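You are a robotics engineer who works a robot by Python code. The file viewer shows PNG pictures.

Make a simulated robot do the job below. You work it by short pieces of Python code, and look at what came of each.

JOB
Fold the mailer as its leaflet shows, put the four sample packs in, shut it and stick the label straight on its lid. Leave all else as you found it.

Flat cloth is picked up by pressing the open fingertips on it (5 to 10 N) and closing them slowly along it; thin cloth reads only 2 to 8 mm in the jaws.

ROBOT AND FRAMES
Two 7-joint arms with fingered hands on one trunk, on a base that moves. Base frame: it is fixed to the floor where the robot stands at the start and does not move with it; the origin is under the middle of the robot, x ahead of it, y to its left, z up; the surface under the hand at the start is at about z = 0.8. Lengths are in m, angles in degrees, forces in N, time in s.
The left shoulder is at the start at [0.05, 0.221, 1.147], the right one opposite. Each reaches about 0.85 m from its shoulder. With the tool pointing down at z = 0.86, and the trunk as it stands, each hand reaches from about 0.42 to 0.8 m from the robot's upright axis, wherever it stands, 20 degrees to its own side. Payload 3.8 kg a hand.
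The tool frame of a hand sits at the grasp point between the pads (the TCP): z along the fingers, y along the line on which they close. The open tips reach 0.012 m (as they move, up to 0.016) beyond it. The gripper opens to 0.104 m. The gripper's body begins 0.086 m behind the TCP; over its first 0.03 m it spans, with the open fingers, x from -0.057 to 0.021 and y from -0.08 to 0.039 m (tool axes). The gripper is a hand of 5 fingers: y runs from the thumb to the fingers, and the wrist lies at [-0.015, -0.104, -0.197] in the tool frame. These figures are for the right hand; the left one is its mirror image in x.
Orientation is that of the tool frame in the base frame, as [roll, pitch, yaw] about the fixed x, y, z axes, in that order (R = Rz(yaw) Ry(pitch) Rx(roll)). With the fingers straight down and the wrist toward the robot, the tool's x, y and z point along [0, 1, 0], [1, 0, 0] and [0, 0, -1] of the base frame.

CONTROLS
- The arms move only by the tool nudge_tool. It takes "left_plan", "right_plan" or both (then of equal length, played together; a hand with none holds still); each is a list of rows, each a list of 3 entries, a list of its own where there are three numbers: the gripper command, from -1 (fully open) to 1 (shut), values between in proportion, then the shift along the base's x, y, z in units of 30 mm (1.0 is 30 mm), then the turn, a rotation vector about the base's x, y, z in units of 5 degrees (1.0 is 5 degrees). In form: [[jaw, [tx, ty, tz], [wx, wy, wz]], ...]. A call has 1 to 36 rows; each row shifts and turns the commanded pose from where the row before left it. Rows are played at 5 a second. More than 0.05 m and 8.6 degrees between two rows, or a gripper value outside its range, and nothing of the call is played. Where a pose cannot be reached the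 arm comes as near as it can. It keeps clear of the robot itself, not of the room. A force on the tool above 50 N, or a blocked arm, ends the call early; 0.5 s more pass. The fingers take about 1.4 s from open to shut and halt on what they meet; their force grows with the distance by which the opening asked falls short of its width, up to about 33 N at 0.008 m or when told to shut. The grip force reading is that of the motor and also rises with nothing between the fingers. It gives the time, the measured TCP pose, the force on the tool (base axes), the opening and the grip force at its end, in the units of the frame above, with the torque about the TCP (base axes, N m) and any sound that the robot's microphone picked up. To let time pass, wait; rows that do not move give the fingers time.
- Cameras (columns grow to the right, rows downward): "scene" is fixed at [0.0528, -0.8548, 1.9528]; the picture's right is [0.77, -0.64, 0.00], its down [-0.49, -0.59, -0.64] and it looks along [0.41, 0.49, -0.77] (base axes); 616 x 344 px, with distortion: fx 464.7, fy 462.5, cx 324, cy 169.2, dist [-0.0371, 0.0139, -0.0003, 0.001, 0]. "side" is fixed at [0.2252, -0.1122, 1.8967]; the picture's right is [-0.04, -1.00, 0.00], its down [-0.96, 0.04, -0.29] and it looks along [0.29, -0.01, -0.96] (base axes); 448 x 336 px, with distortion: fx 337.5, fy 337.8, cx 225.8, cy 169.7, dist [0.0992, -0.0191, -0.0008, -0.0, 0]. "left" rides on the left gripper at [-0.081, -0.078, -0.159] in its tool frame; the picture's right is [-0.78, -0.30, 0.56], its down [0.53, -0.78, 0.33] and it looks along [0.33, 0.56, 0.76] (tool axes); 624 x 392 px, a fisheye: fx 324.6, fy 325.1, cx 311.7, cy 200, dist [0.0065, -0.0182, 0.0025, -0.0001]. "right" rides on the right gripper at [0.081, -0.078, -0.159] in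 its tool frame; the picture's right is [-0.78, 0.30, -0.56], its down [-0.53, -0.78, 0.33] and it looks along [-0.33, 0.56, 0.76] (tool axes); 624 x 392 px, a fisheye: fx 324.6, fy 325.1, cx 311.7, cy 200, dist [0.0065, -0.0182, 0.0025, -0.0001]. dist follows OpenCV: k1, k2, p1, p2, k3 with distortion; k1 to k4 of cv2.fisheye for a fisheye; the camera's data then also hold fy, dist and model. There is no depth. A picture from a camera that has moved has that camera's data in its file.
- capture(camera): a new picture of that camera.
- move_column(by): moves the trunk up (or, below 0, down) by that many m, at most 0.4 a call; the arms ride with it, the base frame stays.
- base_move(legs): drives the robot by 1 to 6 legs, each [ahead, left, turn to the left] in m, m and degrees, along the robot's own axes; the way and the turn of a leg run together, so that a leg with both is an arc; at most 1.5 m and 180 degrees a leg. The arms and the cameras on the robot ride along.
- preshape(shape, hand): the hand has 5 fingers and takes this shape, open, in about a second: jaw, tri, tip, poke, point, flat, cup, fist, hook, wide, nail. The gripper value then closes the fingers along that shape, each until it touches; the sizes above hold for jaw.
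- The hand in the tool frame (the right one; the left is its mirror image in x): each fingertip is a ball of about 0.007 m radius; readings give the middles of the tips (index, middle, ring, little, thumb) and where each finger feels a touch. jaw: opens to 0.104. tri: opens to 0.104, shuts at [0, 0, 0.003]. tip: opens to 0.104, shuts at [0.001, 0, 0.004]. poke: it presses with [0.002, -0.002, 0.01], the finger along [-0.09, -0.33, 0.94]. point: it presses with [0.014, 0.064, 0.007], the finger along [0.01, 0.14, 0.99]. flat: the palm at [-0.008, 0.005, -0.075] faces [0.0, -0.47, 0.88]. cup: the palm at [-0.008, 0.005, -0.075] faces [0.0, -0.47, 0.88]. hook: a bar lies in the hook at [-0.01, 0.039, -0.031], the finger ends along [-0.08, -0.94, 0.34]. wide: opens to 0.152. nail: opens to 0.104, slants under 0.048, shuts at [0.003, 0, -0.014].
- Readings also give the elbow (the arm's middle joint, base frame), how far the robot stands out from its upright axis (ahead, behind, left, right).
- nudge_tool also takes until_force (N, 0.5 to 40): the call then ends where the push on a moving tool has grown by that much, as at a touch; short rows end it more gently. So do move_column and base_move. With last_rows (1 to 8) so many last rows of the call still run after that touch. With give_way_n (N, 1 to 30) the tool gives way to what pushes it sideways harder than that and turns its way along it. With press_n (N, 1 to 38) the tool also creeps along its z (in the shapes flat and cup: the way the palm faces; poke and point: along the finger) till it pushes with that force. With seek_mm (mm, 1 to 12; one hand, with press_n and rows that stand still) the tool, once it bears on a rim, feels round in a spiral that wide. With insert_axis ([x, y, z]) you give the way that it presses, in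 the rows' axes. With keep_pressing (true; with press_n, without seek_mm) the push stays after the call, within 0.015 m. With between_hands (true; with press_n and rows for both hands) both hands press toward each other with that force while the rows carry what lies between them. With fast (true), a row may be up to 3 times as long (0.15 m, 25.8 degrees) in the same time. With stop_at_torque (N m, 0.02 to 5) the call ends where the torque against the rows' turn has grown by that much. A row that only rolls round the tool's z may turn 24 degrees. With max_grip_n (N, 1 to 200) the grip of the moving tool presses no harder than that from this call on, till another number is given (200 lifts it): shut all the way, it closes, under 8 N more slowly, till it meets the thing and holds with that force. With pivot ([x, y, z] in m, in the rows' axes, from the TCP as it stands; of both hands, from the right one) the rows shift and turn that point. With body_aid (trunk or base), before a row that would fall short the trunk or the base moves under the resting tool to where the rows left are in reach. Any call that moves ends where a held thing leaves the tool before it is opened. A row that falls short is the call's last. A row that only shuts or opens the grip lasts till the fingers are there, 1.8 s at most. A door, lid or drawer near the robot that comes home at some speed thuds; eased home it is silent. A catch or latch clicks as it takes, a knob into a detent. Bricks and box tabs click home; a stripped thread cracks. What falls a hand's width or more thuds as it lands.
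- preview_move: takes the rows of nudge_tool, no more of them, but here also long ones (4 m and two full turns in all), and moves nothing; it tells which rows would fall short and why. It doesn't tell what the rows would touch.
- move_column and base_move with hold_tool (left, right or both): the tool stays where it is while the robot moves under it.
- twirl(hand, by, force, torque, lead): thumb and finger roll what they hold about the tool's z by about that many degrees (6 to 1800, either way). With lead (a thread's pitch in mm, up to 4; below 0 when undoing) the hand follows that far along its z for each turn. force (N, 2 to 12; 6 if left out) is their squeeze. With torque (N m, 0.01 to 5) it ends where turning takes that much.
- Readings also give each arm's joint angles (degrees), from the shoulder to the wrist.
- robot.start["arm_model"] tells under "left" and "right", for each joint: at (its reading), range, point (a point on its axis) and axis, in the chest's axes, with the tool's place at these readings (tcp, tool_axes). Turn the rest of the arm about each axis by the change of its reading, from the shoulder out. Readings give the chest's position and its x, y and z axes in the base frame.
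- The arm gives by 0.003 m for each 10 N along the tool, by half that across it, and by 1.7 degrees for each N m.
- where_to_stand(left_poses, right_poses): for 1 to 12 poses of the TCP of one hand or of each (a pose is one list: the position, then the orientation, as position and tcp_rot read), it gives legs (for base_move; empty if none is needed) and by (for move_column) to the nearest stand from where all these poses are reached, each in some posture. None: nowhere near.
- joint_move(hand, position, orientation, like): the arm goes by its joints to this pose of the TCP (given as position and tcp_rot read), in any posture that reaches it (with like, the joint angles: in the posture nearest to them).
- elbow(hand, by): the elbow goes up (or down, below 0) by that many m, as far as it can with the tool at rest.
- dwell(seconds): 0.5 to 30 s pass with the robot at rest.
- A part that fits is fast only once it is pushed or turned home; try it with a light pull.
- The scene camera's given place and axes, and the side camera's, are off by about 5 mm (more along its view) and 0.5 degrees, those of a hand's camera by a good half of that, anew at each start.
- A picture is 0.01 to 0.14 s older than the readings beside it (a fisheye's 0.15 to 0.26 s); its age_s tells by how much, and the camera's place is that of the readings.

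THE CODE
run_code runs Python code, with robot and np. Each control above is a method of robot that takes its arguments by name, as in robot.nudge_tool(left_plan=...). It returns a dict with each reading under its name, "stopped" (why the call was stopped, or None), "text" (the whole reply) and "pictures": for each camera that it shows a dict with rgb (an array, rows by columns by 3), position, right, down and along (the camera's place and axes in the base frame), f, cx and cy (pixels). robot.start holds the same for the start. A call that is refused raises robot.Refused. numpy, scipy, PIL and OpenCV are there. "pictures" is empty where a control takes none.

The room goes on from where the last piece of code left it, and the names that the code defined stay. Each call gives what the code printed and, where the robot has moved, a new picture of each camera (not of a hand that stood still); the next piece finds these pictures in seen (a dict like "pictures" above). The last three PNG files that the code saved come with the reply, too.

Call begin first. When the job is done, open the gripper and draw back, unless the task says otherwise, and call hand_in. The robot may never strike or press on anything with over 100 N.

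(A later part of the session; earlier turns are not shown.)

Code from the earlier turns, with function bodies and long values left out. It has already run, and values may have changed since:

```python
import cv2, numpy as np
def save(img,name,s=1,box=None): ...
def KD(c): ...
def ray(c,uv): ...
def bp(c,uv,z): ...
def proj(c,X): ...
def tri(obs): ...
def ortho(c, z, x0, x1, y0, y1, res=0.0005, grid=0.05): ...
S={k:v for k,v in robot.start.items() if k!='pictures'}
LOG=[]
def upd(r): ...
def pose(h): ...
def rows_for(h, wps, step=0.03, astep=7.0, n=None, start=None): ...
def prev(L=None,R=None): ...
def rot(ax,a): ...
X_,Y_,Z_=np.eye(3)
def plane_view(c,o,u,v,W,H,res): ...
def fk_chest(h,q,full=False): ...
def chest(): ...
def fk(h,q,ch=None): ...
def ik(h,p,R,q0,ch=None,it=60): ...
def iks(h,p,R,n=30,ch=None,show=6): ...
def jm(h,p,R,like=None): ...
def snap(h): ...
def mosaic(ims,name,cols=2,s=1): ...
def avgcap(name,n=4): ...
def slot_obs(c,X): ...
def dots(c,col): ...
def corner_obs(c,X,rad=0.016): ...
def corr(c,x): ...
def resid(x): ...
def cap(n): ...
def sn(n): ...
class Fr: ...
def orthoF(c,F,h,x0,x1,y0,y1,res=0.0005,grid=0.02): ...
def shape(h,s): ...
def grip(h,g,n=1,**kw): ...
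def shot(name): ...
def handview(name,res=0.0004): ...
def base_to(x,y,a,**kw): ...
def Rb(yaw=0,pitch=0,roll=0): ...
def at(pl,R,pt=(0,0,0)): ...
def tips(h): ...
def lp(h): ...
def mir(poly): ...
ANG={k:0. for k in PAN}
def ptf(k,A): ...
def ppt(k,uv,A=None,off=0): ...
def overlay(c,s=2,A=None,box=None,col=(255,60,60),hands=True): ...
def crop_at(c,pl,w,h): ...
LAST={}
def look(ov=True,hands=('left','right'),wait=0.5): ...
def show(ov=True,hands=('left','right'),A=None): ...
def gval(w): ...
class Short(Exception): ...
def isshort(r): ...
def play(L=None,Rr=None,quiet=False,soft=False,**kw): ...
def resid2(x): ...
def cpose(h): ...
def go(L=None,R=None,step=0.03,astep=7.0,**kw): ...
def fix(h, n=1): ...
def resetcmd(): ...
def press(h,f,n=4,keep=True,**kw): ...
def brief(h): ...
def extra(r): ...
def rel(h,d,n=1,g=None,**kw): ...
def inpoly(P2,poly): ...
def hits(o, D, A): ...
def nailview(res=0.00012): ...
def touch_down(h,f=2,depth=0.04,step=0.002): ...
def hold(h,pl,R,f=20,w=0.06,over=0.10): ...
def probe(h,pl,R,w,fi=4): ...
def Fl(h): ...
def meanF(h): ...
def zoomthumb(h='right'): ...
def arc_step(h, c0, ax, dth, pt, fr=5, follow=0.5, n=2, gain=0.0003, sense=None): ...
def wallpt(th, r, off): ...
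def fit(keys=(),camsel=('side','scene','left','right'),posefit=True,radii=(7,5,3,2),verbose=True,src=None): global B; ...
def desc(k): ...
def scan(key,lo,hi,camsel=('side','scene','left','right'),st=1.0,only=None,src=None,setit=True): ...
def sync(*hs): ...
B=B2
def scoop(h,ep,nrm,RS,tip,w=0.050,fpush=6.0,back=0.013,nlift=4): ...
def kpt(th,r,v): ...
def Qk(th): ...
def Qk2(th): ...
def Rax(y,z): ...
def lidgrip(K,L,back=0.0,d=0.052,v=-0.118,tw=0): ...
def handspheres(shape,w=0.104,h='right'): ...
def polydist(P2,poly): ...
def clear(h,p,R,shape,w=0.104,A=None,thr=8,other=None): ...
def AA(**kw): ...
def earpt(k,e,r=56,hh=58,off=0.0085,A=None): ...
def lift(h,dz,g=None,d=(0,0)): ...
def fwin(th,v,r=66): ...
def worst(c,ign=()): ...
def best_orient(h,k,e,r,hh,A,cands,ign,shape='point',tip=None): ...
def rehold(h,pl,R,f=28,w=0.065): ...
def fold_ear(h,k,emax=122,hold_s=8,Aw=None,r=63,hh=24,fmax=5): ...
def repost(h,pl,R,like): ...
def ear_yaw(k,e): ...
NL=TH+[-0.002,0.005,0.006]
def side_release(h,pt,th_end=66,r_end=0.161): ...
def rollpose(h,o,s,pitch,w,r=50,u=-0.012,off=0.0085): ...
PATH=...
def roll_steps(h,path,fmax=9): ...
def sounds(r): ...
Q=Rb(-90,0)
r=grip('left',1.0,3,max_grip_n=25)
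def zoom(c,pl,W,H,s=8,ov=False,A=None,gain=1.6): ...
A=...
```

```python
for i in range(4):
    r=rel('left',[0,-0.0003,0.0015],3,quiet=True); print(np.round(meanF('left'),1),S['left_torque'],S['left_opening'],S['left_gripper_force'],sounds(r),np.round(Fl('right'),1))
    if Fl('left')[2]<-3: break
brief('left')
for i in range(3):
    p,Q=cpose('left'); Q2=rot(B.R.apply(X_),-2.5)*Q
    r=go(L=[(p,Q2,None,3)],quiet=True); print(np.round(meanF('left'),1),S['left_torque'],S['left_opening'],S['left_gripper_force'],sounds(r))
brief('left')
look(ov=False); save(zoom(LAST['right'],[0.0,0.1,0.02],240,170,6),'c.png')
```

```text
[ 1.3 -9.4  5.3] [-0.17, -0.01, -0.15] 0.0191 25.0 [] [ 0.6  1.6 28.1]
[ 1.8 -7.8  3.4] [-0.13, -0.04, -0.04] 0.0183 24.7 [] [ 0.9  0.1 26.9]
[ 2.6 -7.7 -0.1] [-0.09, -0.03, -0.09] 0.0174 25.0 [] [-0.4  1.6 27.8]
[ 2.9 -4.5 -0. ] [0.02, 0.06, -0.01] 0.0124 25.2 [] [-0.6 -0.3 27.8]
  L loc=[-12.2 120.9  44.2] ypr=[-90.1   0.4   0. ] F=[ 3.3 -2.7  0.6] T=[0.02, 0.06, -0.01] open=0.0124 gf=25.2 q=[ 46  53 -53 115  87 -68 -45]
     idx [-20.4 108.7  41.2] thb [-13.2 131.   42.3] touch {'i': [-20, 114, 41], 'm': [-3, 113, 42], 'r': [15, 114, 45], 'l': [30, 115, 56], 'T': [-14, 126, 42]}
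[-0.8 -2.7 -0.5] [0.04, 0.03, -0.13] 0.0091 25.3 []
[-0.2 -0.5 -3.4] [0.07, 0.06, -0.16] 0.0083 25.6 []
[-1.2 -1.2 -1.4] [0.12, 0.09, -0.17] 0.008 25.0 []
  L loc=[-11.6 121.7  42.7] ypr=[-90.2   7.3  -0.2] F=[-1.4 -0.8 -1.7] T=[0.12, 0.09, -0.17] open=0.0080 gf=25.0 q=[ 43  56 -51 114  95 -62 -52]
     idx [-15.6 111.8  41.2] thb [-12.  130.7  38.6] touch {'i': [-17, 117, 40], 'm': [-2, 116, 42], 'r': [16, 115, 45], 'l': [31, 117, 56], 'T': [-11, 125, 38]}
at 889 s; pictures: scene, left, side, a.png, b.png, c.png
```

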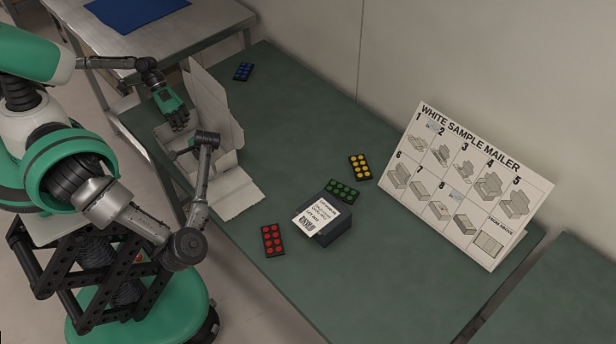

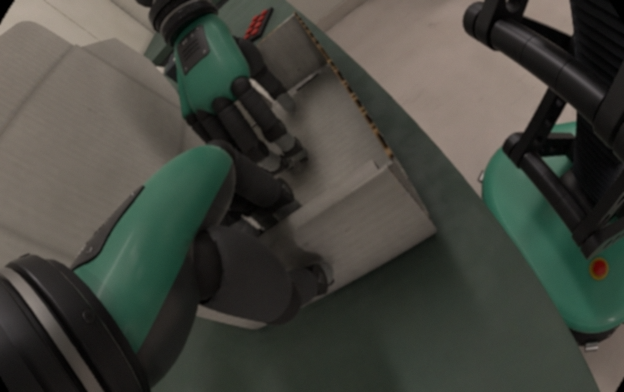

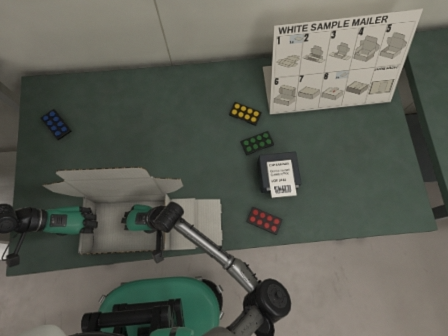

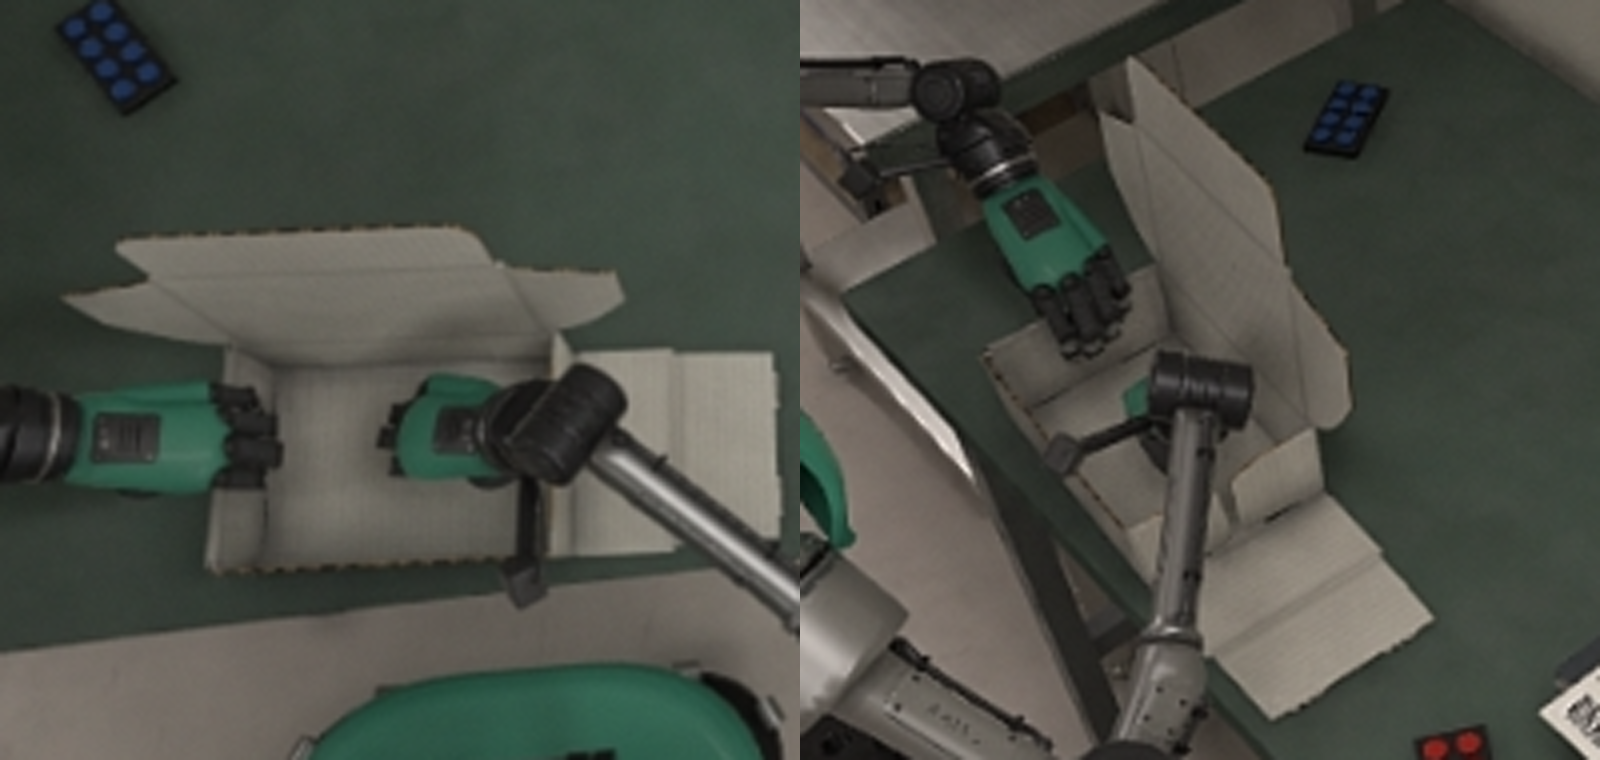

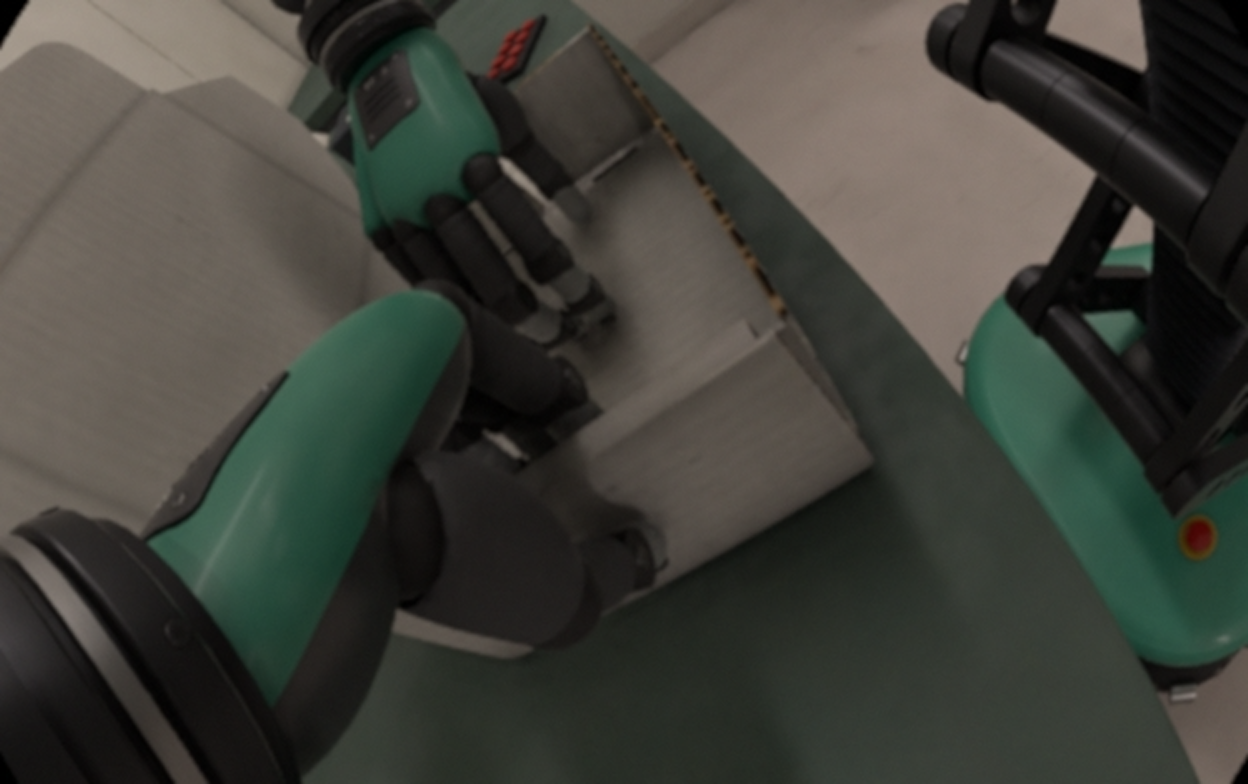

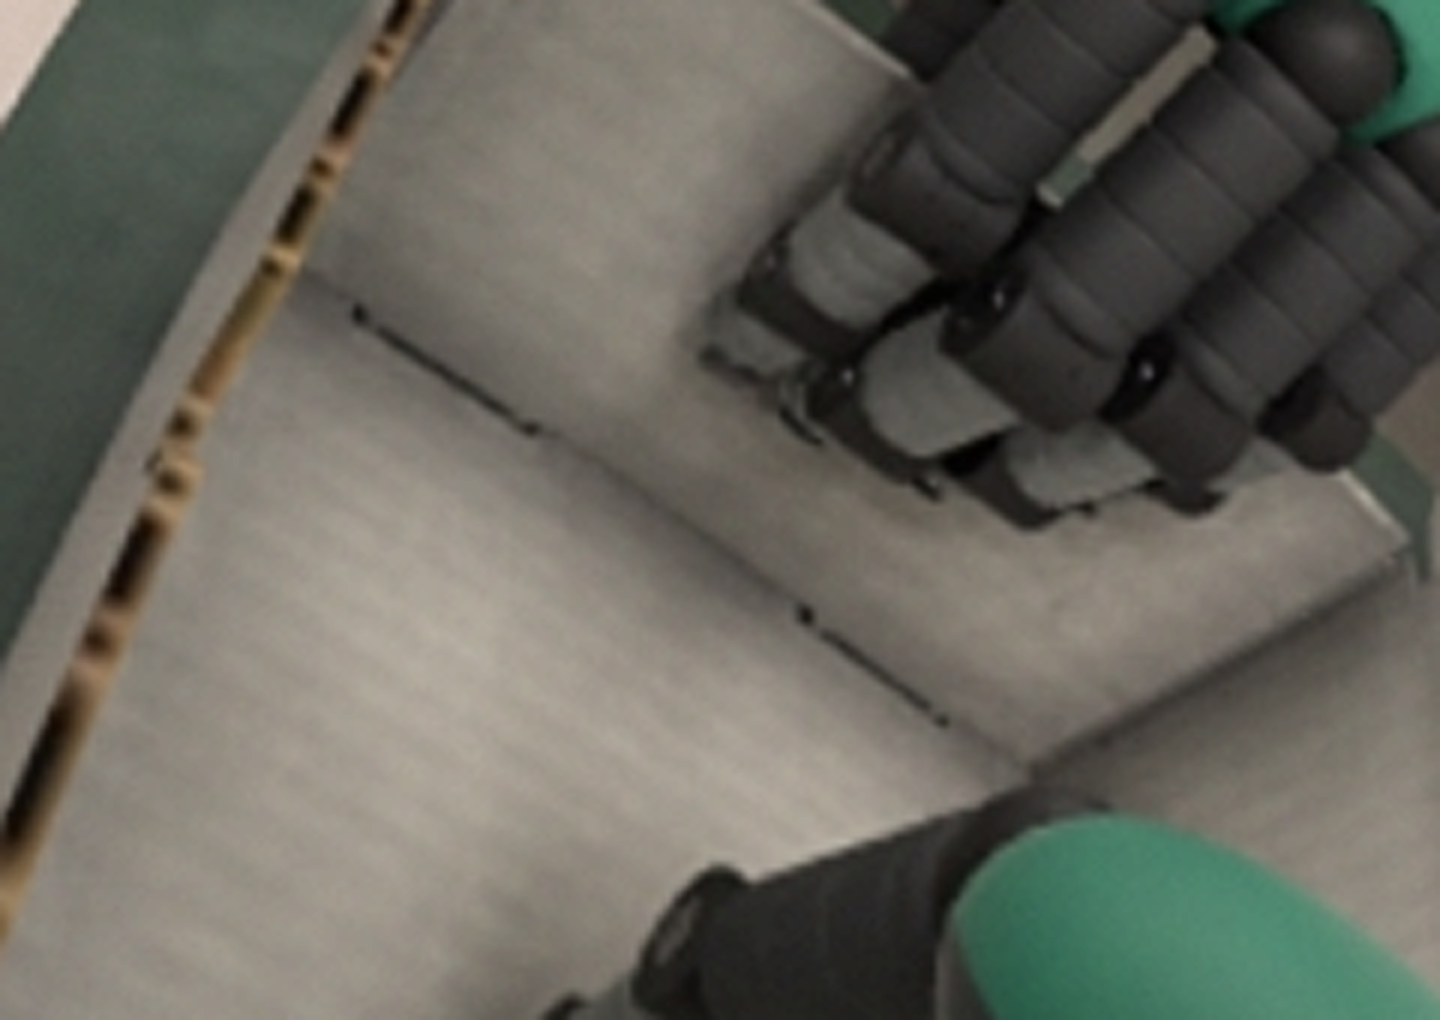

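```python
ks=set()
for l in LOG: ks|=set(l.keys())
print(sorted(ks))
for i,l in enumerate(LOG[-24:]):
    x={k:v for k,v in l.items() if k not in LOG[-1] }
    if x: print(i,l['clock'],x)
p,Q=cpose('left'); Q2=Rb(-90,0)
r=go(L=[(p,Q2,None,6)],quiet=True); print(np.round(meanF('left'),1),S['left_torque'],S['left_opening'],sounds(r))
for i in range(4):
    r=rel('left',[0,0,-0.0015],3,quiet=True); print(np.round(meanF('left'),1),S['left_torque'],S['left_opening'],sounds(r))
    if Fl('left')[2]>7: break
r=grip('left',1.0,3,max_grip_n=200); print(sounds(r))
look(ov=False); save(zoom(LAST['right'],[0.0,0.1,0.02],240,170,6),'c.png')
```

```text
['chest axes', 'chest position', 'clock', 'left hand out of reach, approached as far as the arm can', "left joints allow a turn about the tool's z of", 'left_contact_force', 'left_elbow', 'left_fingertips', 'left_gripper_force', 'left_joint angles', 'left_mean force', 'left_opening', 'left_position', 'left_shape', 'left_still pressing with', 'left_tcp_rot', 'left_torque', 'left_touch', 'right hand out of reach, approached as far as the arm can', "right joints allow a turn about the tool's z of", 'right_contact_force', 'right_elbow', 'right_fingertips', 'right_gripper_force', 'right_joint angles', 'right_mean force', 'right_opening', 'right_position', 'right_shape', 'right_still pressing with', 'right_tcp_rot', 'right_torque', 'right_touch', 'robot x, y, heading', 'stands out', 'stopped', 'stopped in row 1 (left hand)', 'stopped in row 10 (left hand)', 'stopped in row 10 (right hand)', 'stopped in row 13 (right hand)', 'stopped in row 3 (left hand)', 'stopped in row 5 (left hand)', 'stopped in row 5 (right hand)', 'stopped in row 6 (left hand)', 'stopped in row 6 (right hand)', 'stopped in row 7 (left hand)', 'stopped in row 7 (right hand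)', 'stopped in row 8 (left hand)', 'stopped in row 8 (right hand)', 'stopped in row 9 (right hand)', 'text', 'trunk travel left (down, up)']
0 869.0 {"left joints allow a turn about the tool's z of": [160.0, -110.0]}
1 870.1 {"left joints allow a turn about the tool's z of": [160.0, -120.0]}
2 871.4 {"left joints allow a turn about the tool's z of": [160.0, -120.0]}
4 873.6 {"left joints allow a turn about the tool's z of": [160.0, -120.0]}
5 874.9 {"left joints allow a turn about the tool's z of": [160.0, -120.0]}
6 876.0 {"left joints allow a turn about the tool's z of": [160.0, -120.0]}
7 877.0 {"left joints allow a turn about the tool's z of": [160.0, -120.0]}
9 878.4 {"left joints allow a turn about the tool's z of": [160.0, -120.0]}
11 879.6 {"left joints allow a turn about the tool's z of": [160.0, -120.0]}
13 881.3 {"left joints allow a turn about the tool's z of": [160.0, -120.0]}
15 883.0 {"left joints allow a turn about the tool's z of": [160.0, -120.0]}
17 885.4 {"left joints allow a turn about the tool's z of": [160.0, -120.0]}
19 886.8 {"left joints allow a turn about the tool's z of": [160.0, -130.0]}
21 888.2 {"left joints allow a turn about the tool's z of": [150.0, -130.0]}
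[-0.1 -0.7  0.4] [-0.03, 0.04, -0.06] 0.0047 []
[ 1.3 -2.9  0. ] [-0.03, 0.0, -0.08] 0.0047 []
[ 1.4 -2.8 -0.4] [-0.06, 0.02, -0.1] 0.0047 []
[-0.3 -1.   4.4] [-0.01, -0.03, -0.09] 0.0047 []
[-0.9 -0.1  6.6] [-0.01, 0.07, -0.04] 0.0046 []
  L loc=[-13.1 120.7  43.2] ypr=[-90.3   0.1   0.2] F=[-1.7 -0.7  6.7] T=[0.0, 0.02, -0.12] open=0.0044 gf=33.0 q=[ 47  53 -54 115  87 -67 -45]
     idx [-19.2 111.7  39.7] thb [-14.3 129.2  41.3] touch {'i': [-18, 116, 39], 'm': [-3, 115, 40], 'r': [14, 116, 45], 'l': [29, 115, 57], 'T': [-14, 125, 41]}
[]
at 899 s; pictures: scene, left, side, a.png, b.png, c.png
```

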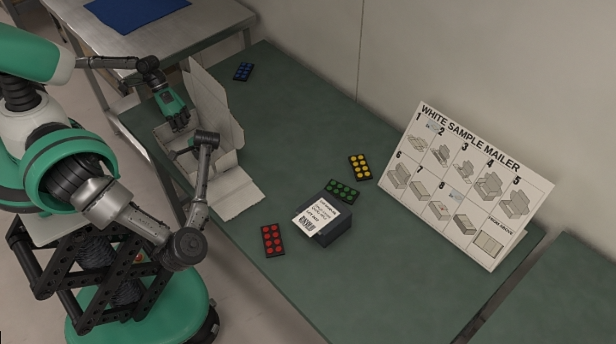

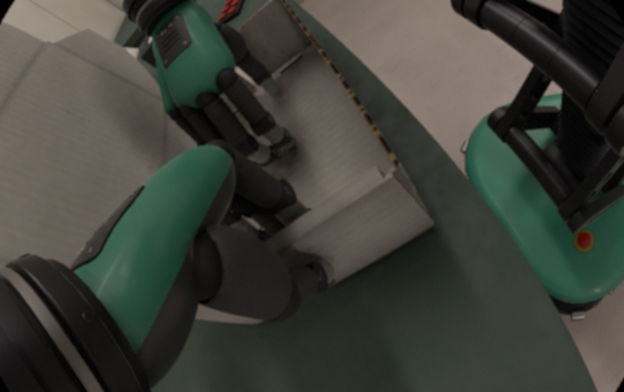

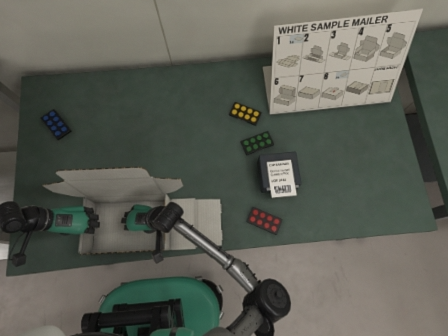

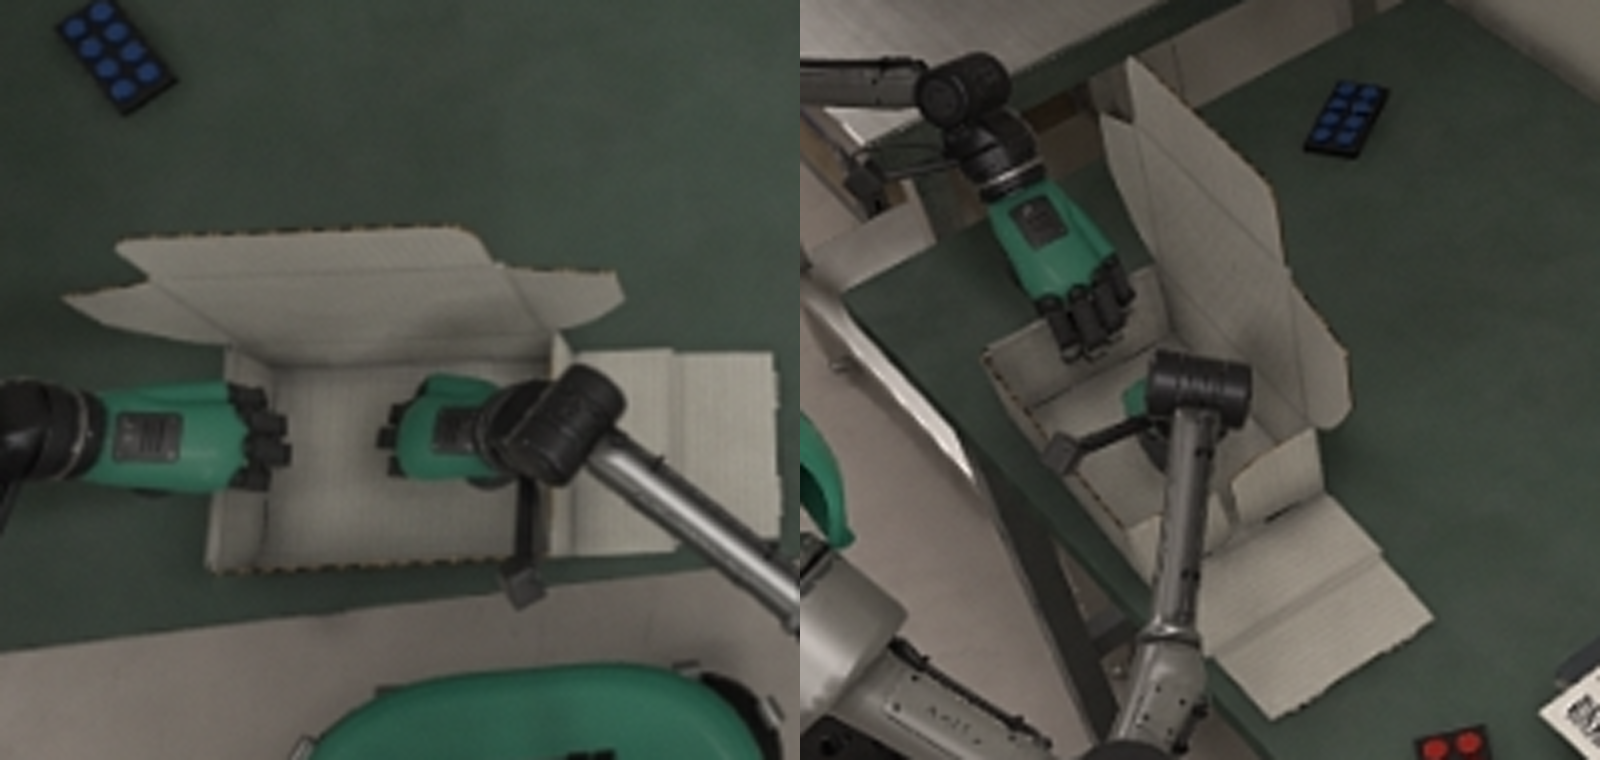

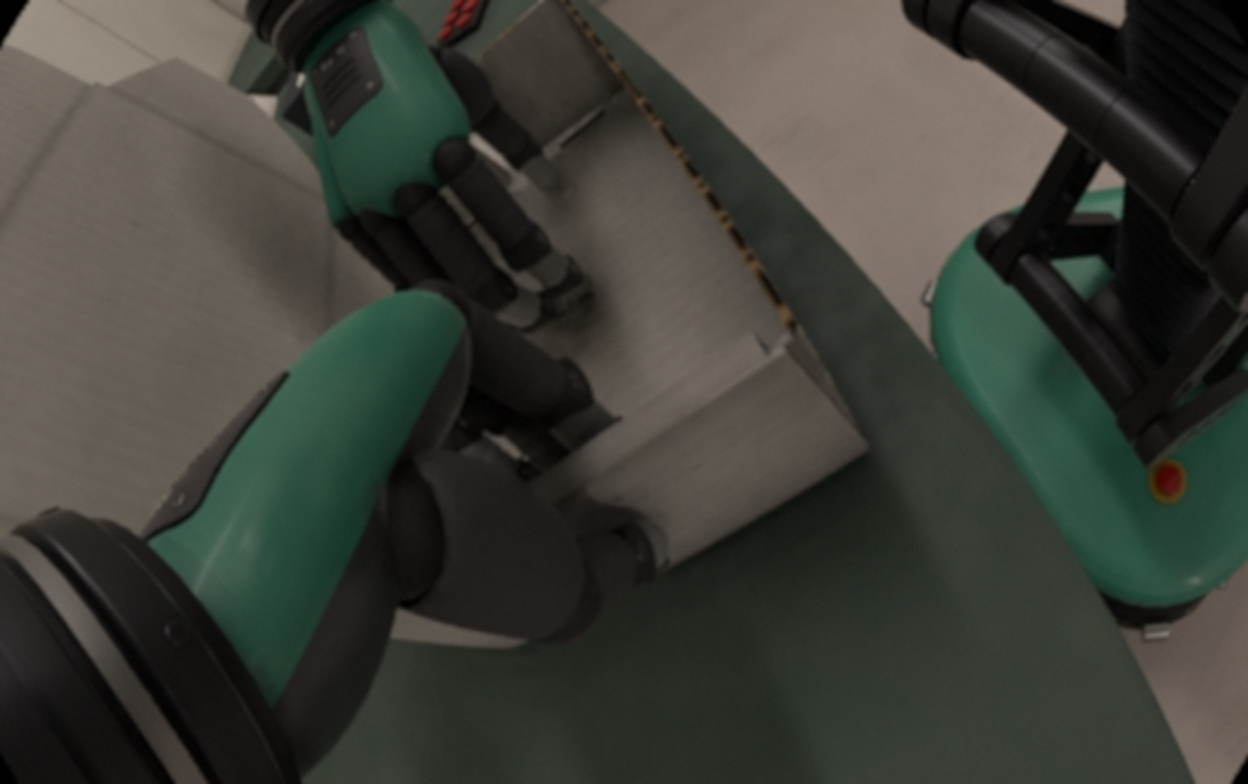

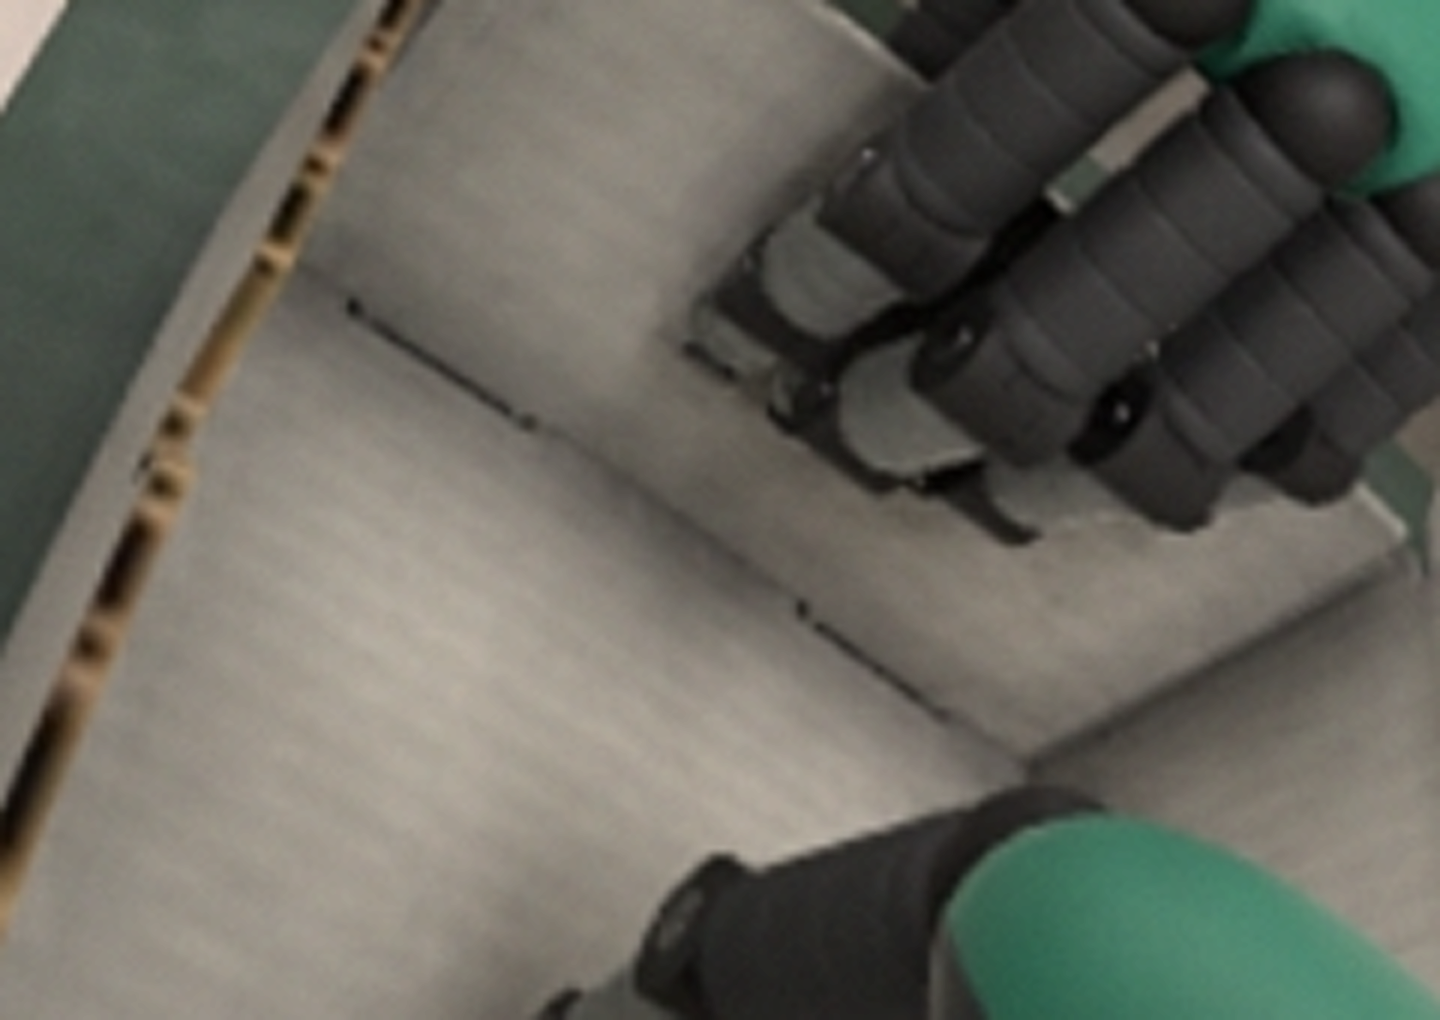

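```python
known=set(k for k in ks if not k.startswith('stopped') and 'out of reach' not in k)
def odd(t): return [l for l in t.split('\n') if l.split(':')[0] not in known]
for l in LOG[-60:]:
    o=odd(l['text'])
    if o: print(l['clock'],o)
r=grip('left',gval(0.016),4); print(odd(r['text']))
r=grip('left',gval(0.035),4); print(odd(r['text']))
look(ov=False); save(zoom(LAST['right'],[0.0,0.1,0.02],240,170,6),'c.png')
```

```text
extra {'heard': 'click, click'}
  L loc=[-10.7 122.   41.7] ypr=[-89.8  -0.1   0. ] F=[ 0.1 -0.1  0.2] T=[0.01, 0.0, -0.01] open=0.0162 gf=0.0 q=[ 47  53 -54 115  87 -67 -44]
     idx [-16.7 106.9  37.3] thb [-11.1 137.7  38.3] touch {}
['heard: click, click']
  L loc=[-10.7 121.9  41.9] ypr=[-89.8  -0.1   0. ] F=[-0.2  0.4  1.2] T=[0.03, -0.02, -0.04] open=0.0339 gf=0.1 q=[ 47  53 -54 115  87 -67 -44]
     idx [-16.5  97.9  37.6] thb [-10.6 146.5  38.2] touch {}
[]
at 903 s; pictures: scene, left, side, a.png, b.png, c.png
```

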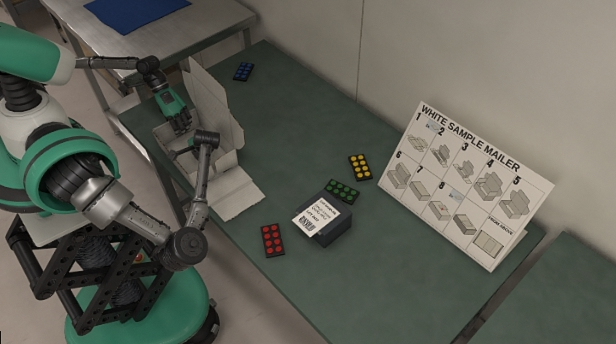

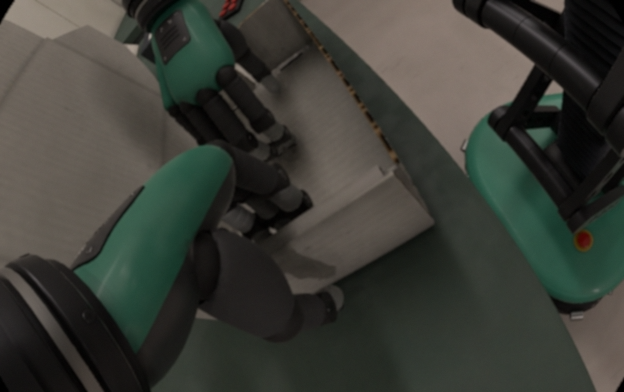

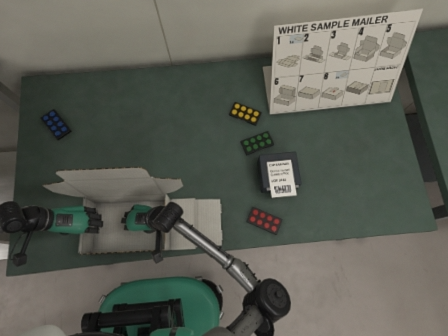

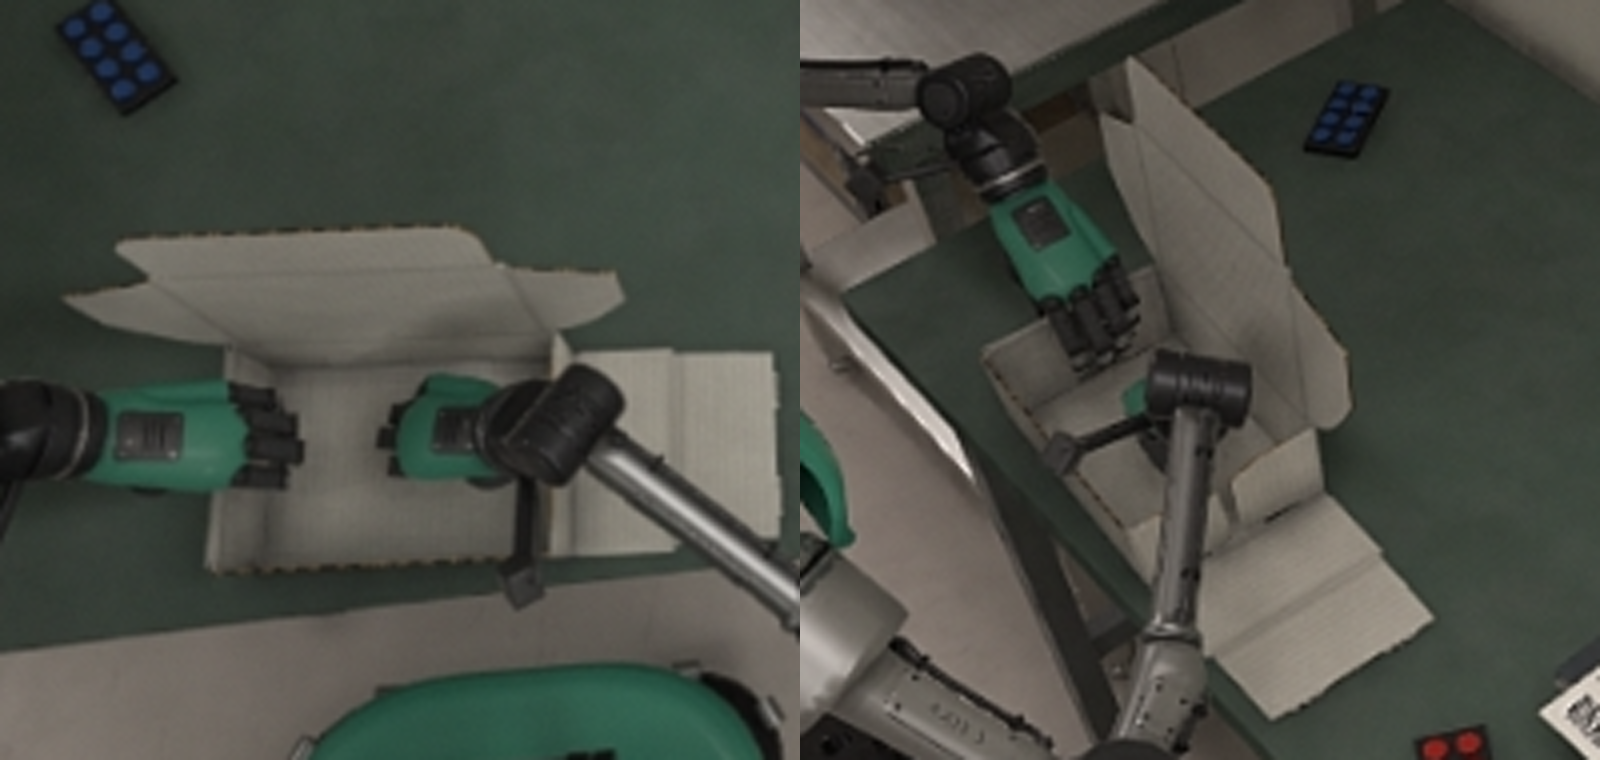

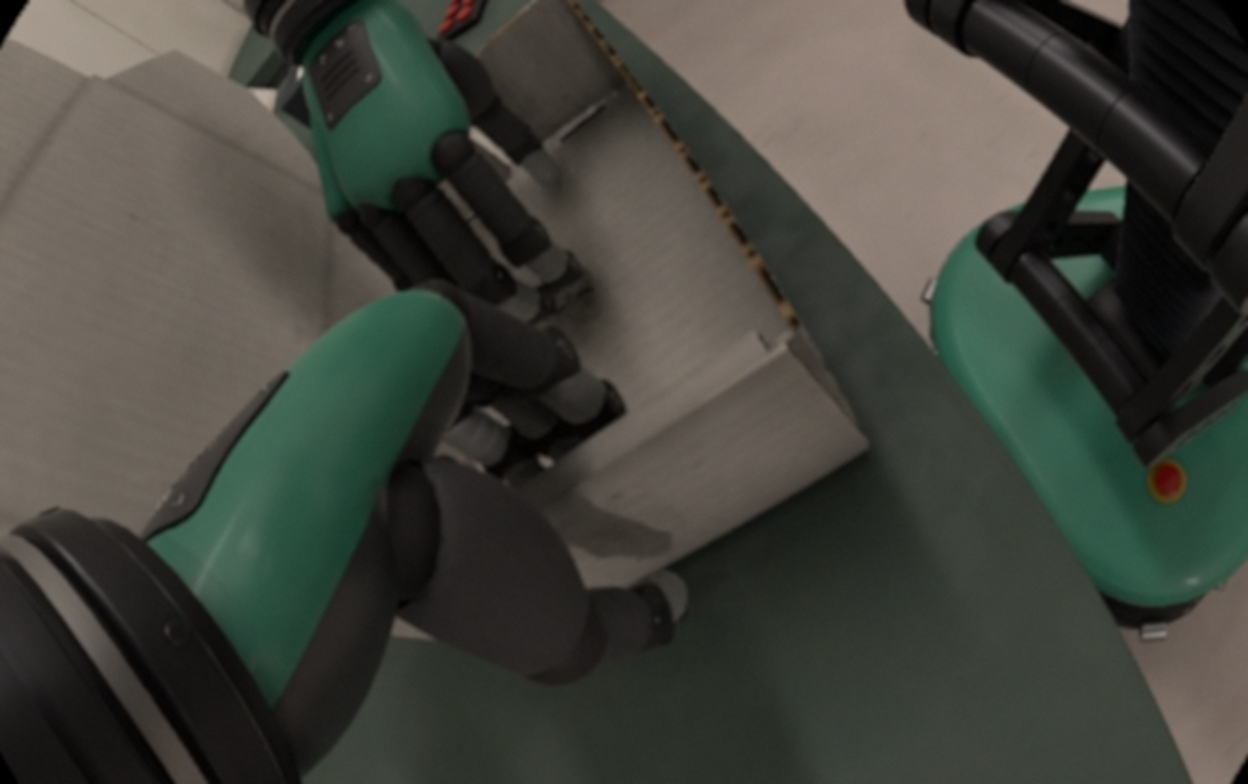

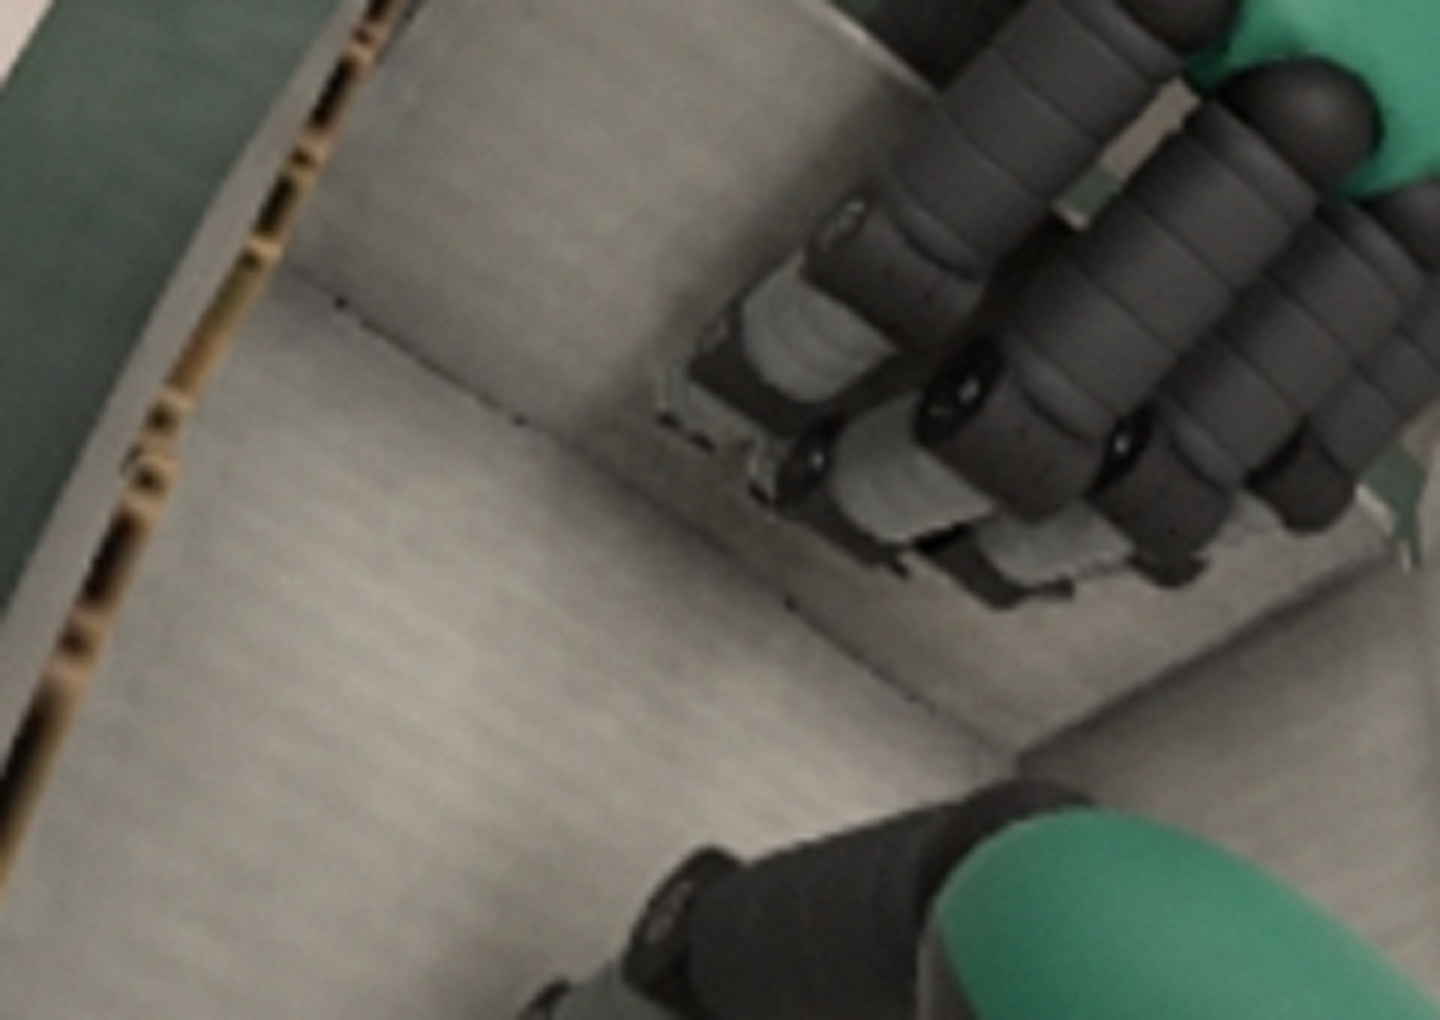

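```python
lift('left',0.085)
lift('right',0.012); lift('right',0.105)
Q=Rb(100,8); go(R=[(at([-0.01,-0.2,0.125],Rb(90,4)),Rb(90,4),None),(at([0.0,-0.28,0.12],Q),Q,None)],quiet=True); sync()
base_to(-0.015,0.165,1.0); sync()
look(); fit(('K','lid')); scan('F',78,95)
print({k:x for k,x in clear('left',at([-0.008,0.045,0.014],Rb(-82)),Rb(-82),'jaw',0.065,thr=20).items() if 'floor' not in k and 'table' not in k})
RS=Rb(110,6); q=S['right_joint angles']
for th in (0,15,30,45,60,75,100):
    Q=rot(B.R.apply(-X_),min(th,60)*0.35)*RS; t=np.radians(th); pl=np.array([-0.005,-0.1235-0.16*np.cos(t),0.003+0.16*np.sin(t)])
    p=at(pl,Q,NL); q,er=ik('right',p,Q,q)
    print(th,np.round(q),round(er,4))
show()
```

```text
base [-0.0136, 0.1694, 1.0]
fit n=382 med=0.23 [382.15 187.09   0.28] {'K': '87.6±0.4', 'lid': '-1.3±0.5'}
scan F [(87.0, 38.6), (78.0, 23.4)]
{'T-iL': 19, 'Ttip-iL': 19}
0 [ 22.  55. -24.  99.  99. -89. -88.] 0.0
15 [ 27.  56. -25. 105.  97. -92. -79.] 0.0001
30 [ 34.  55. -27. 110.  95. -96. -69.] 0.0001
45 [  41.   51.  -32.  113.   92. -102.  -59.] 0.0001
60 [  49.   44.  -37.  114.   88. -107.  -50.] 0.0
75 [  53.   38.  -40.  113.   88. -108.  -44.] 0.0
100 [  58.   27.  -46.  109.   83. -107.  -38.] 0.0001
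at 916 s; pictures: scene, right, left, side, a.png, b.png, c.png
```

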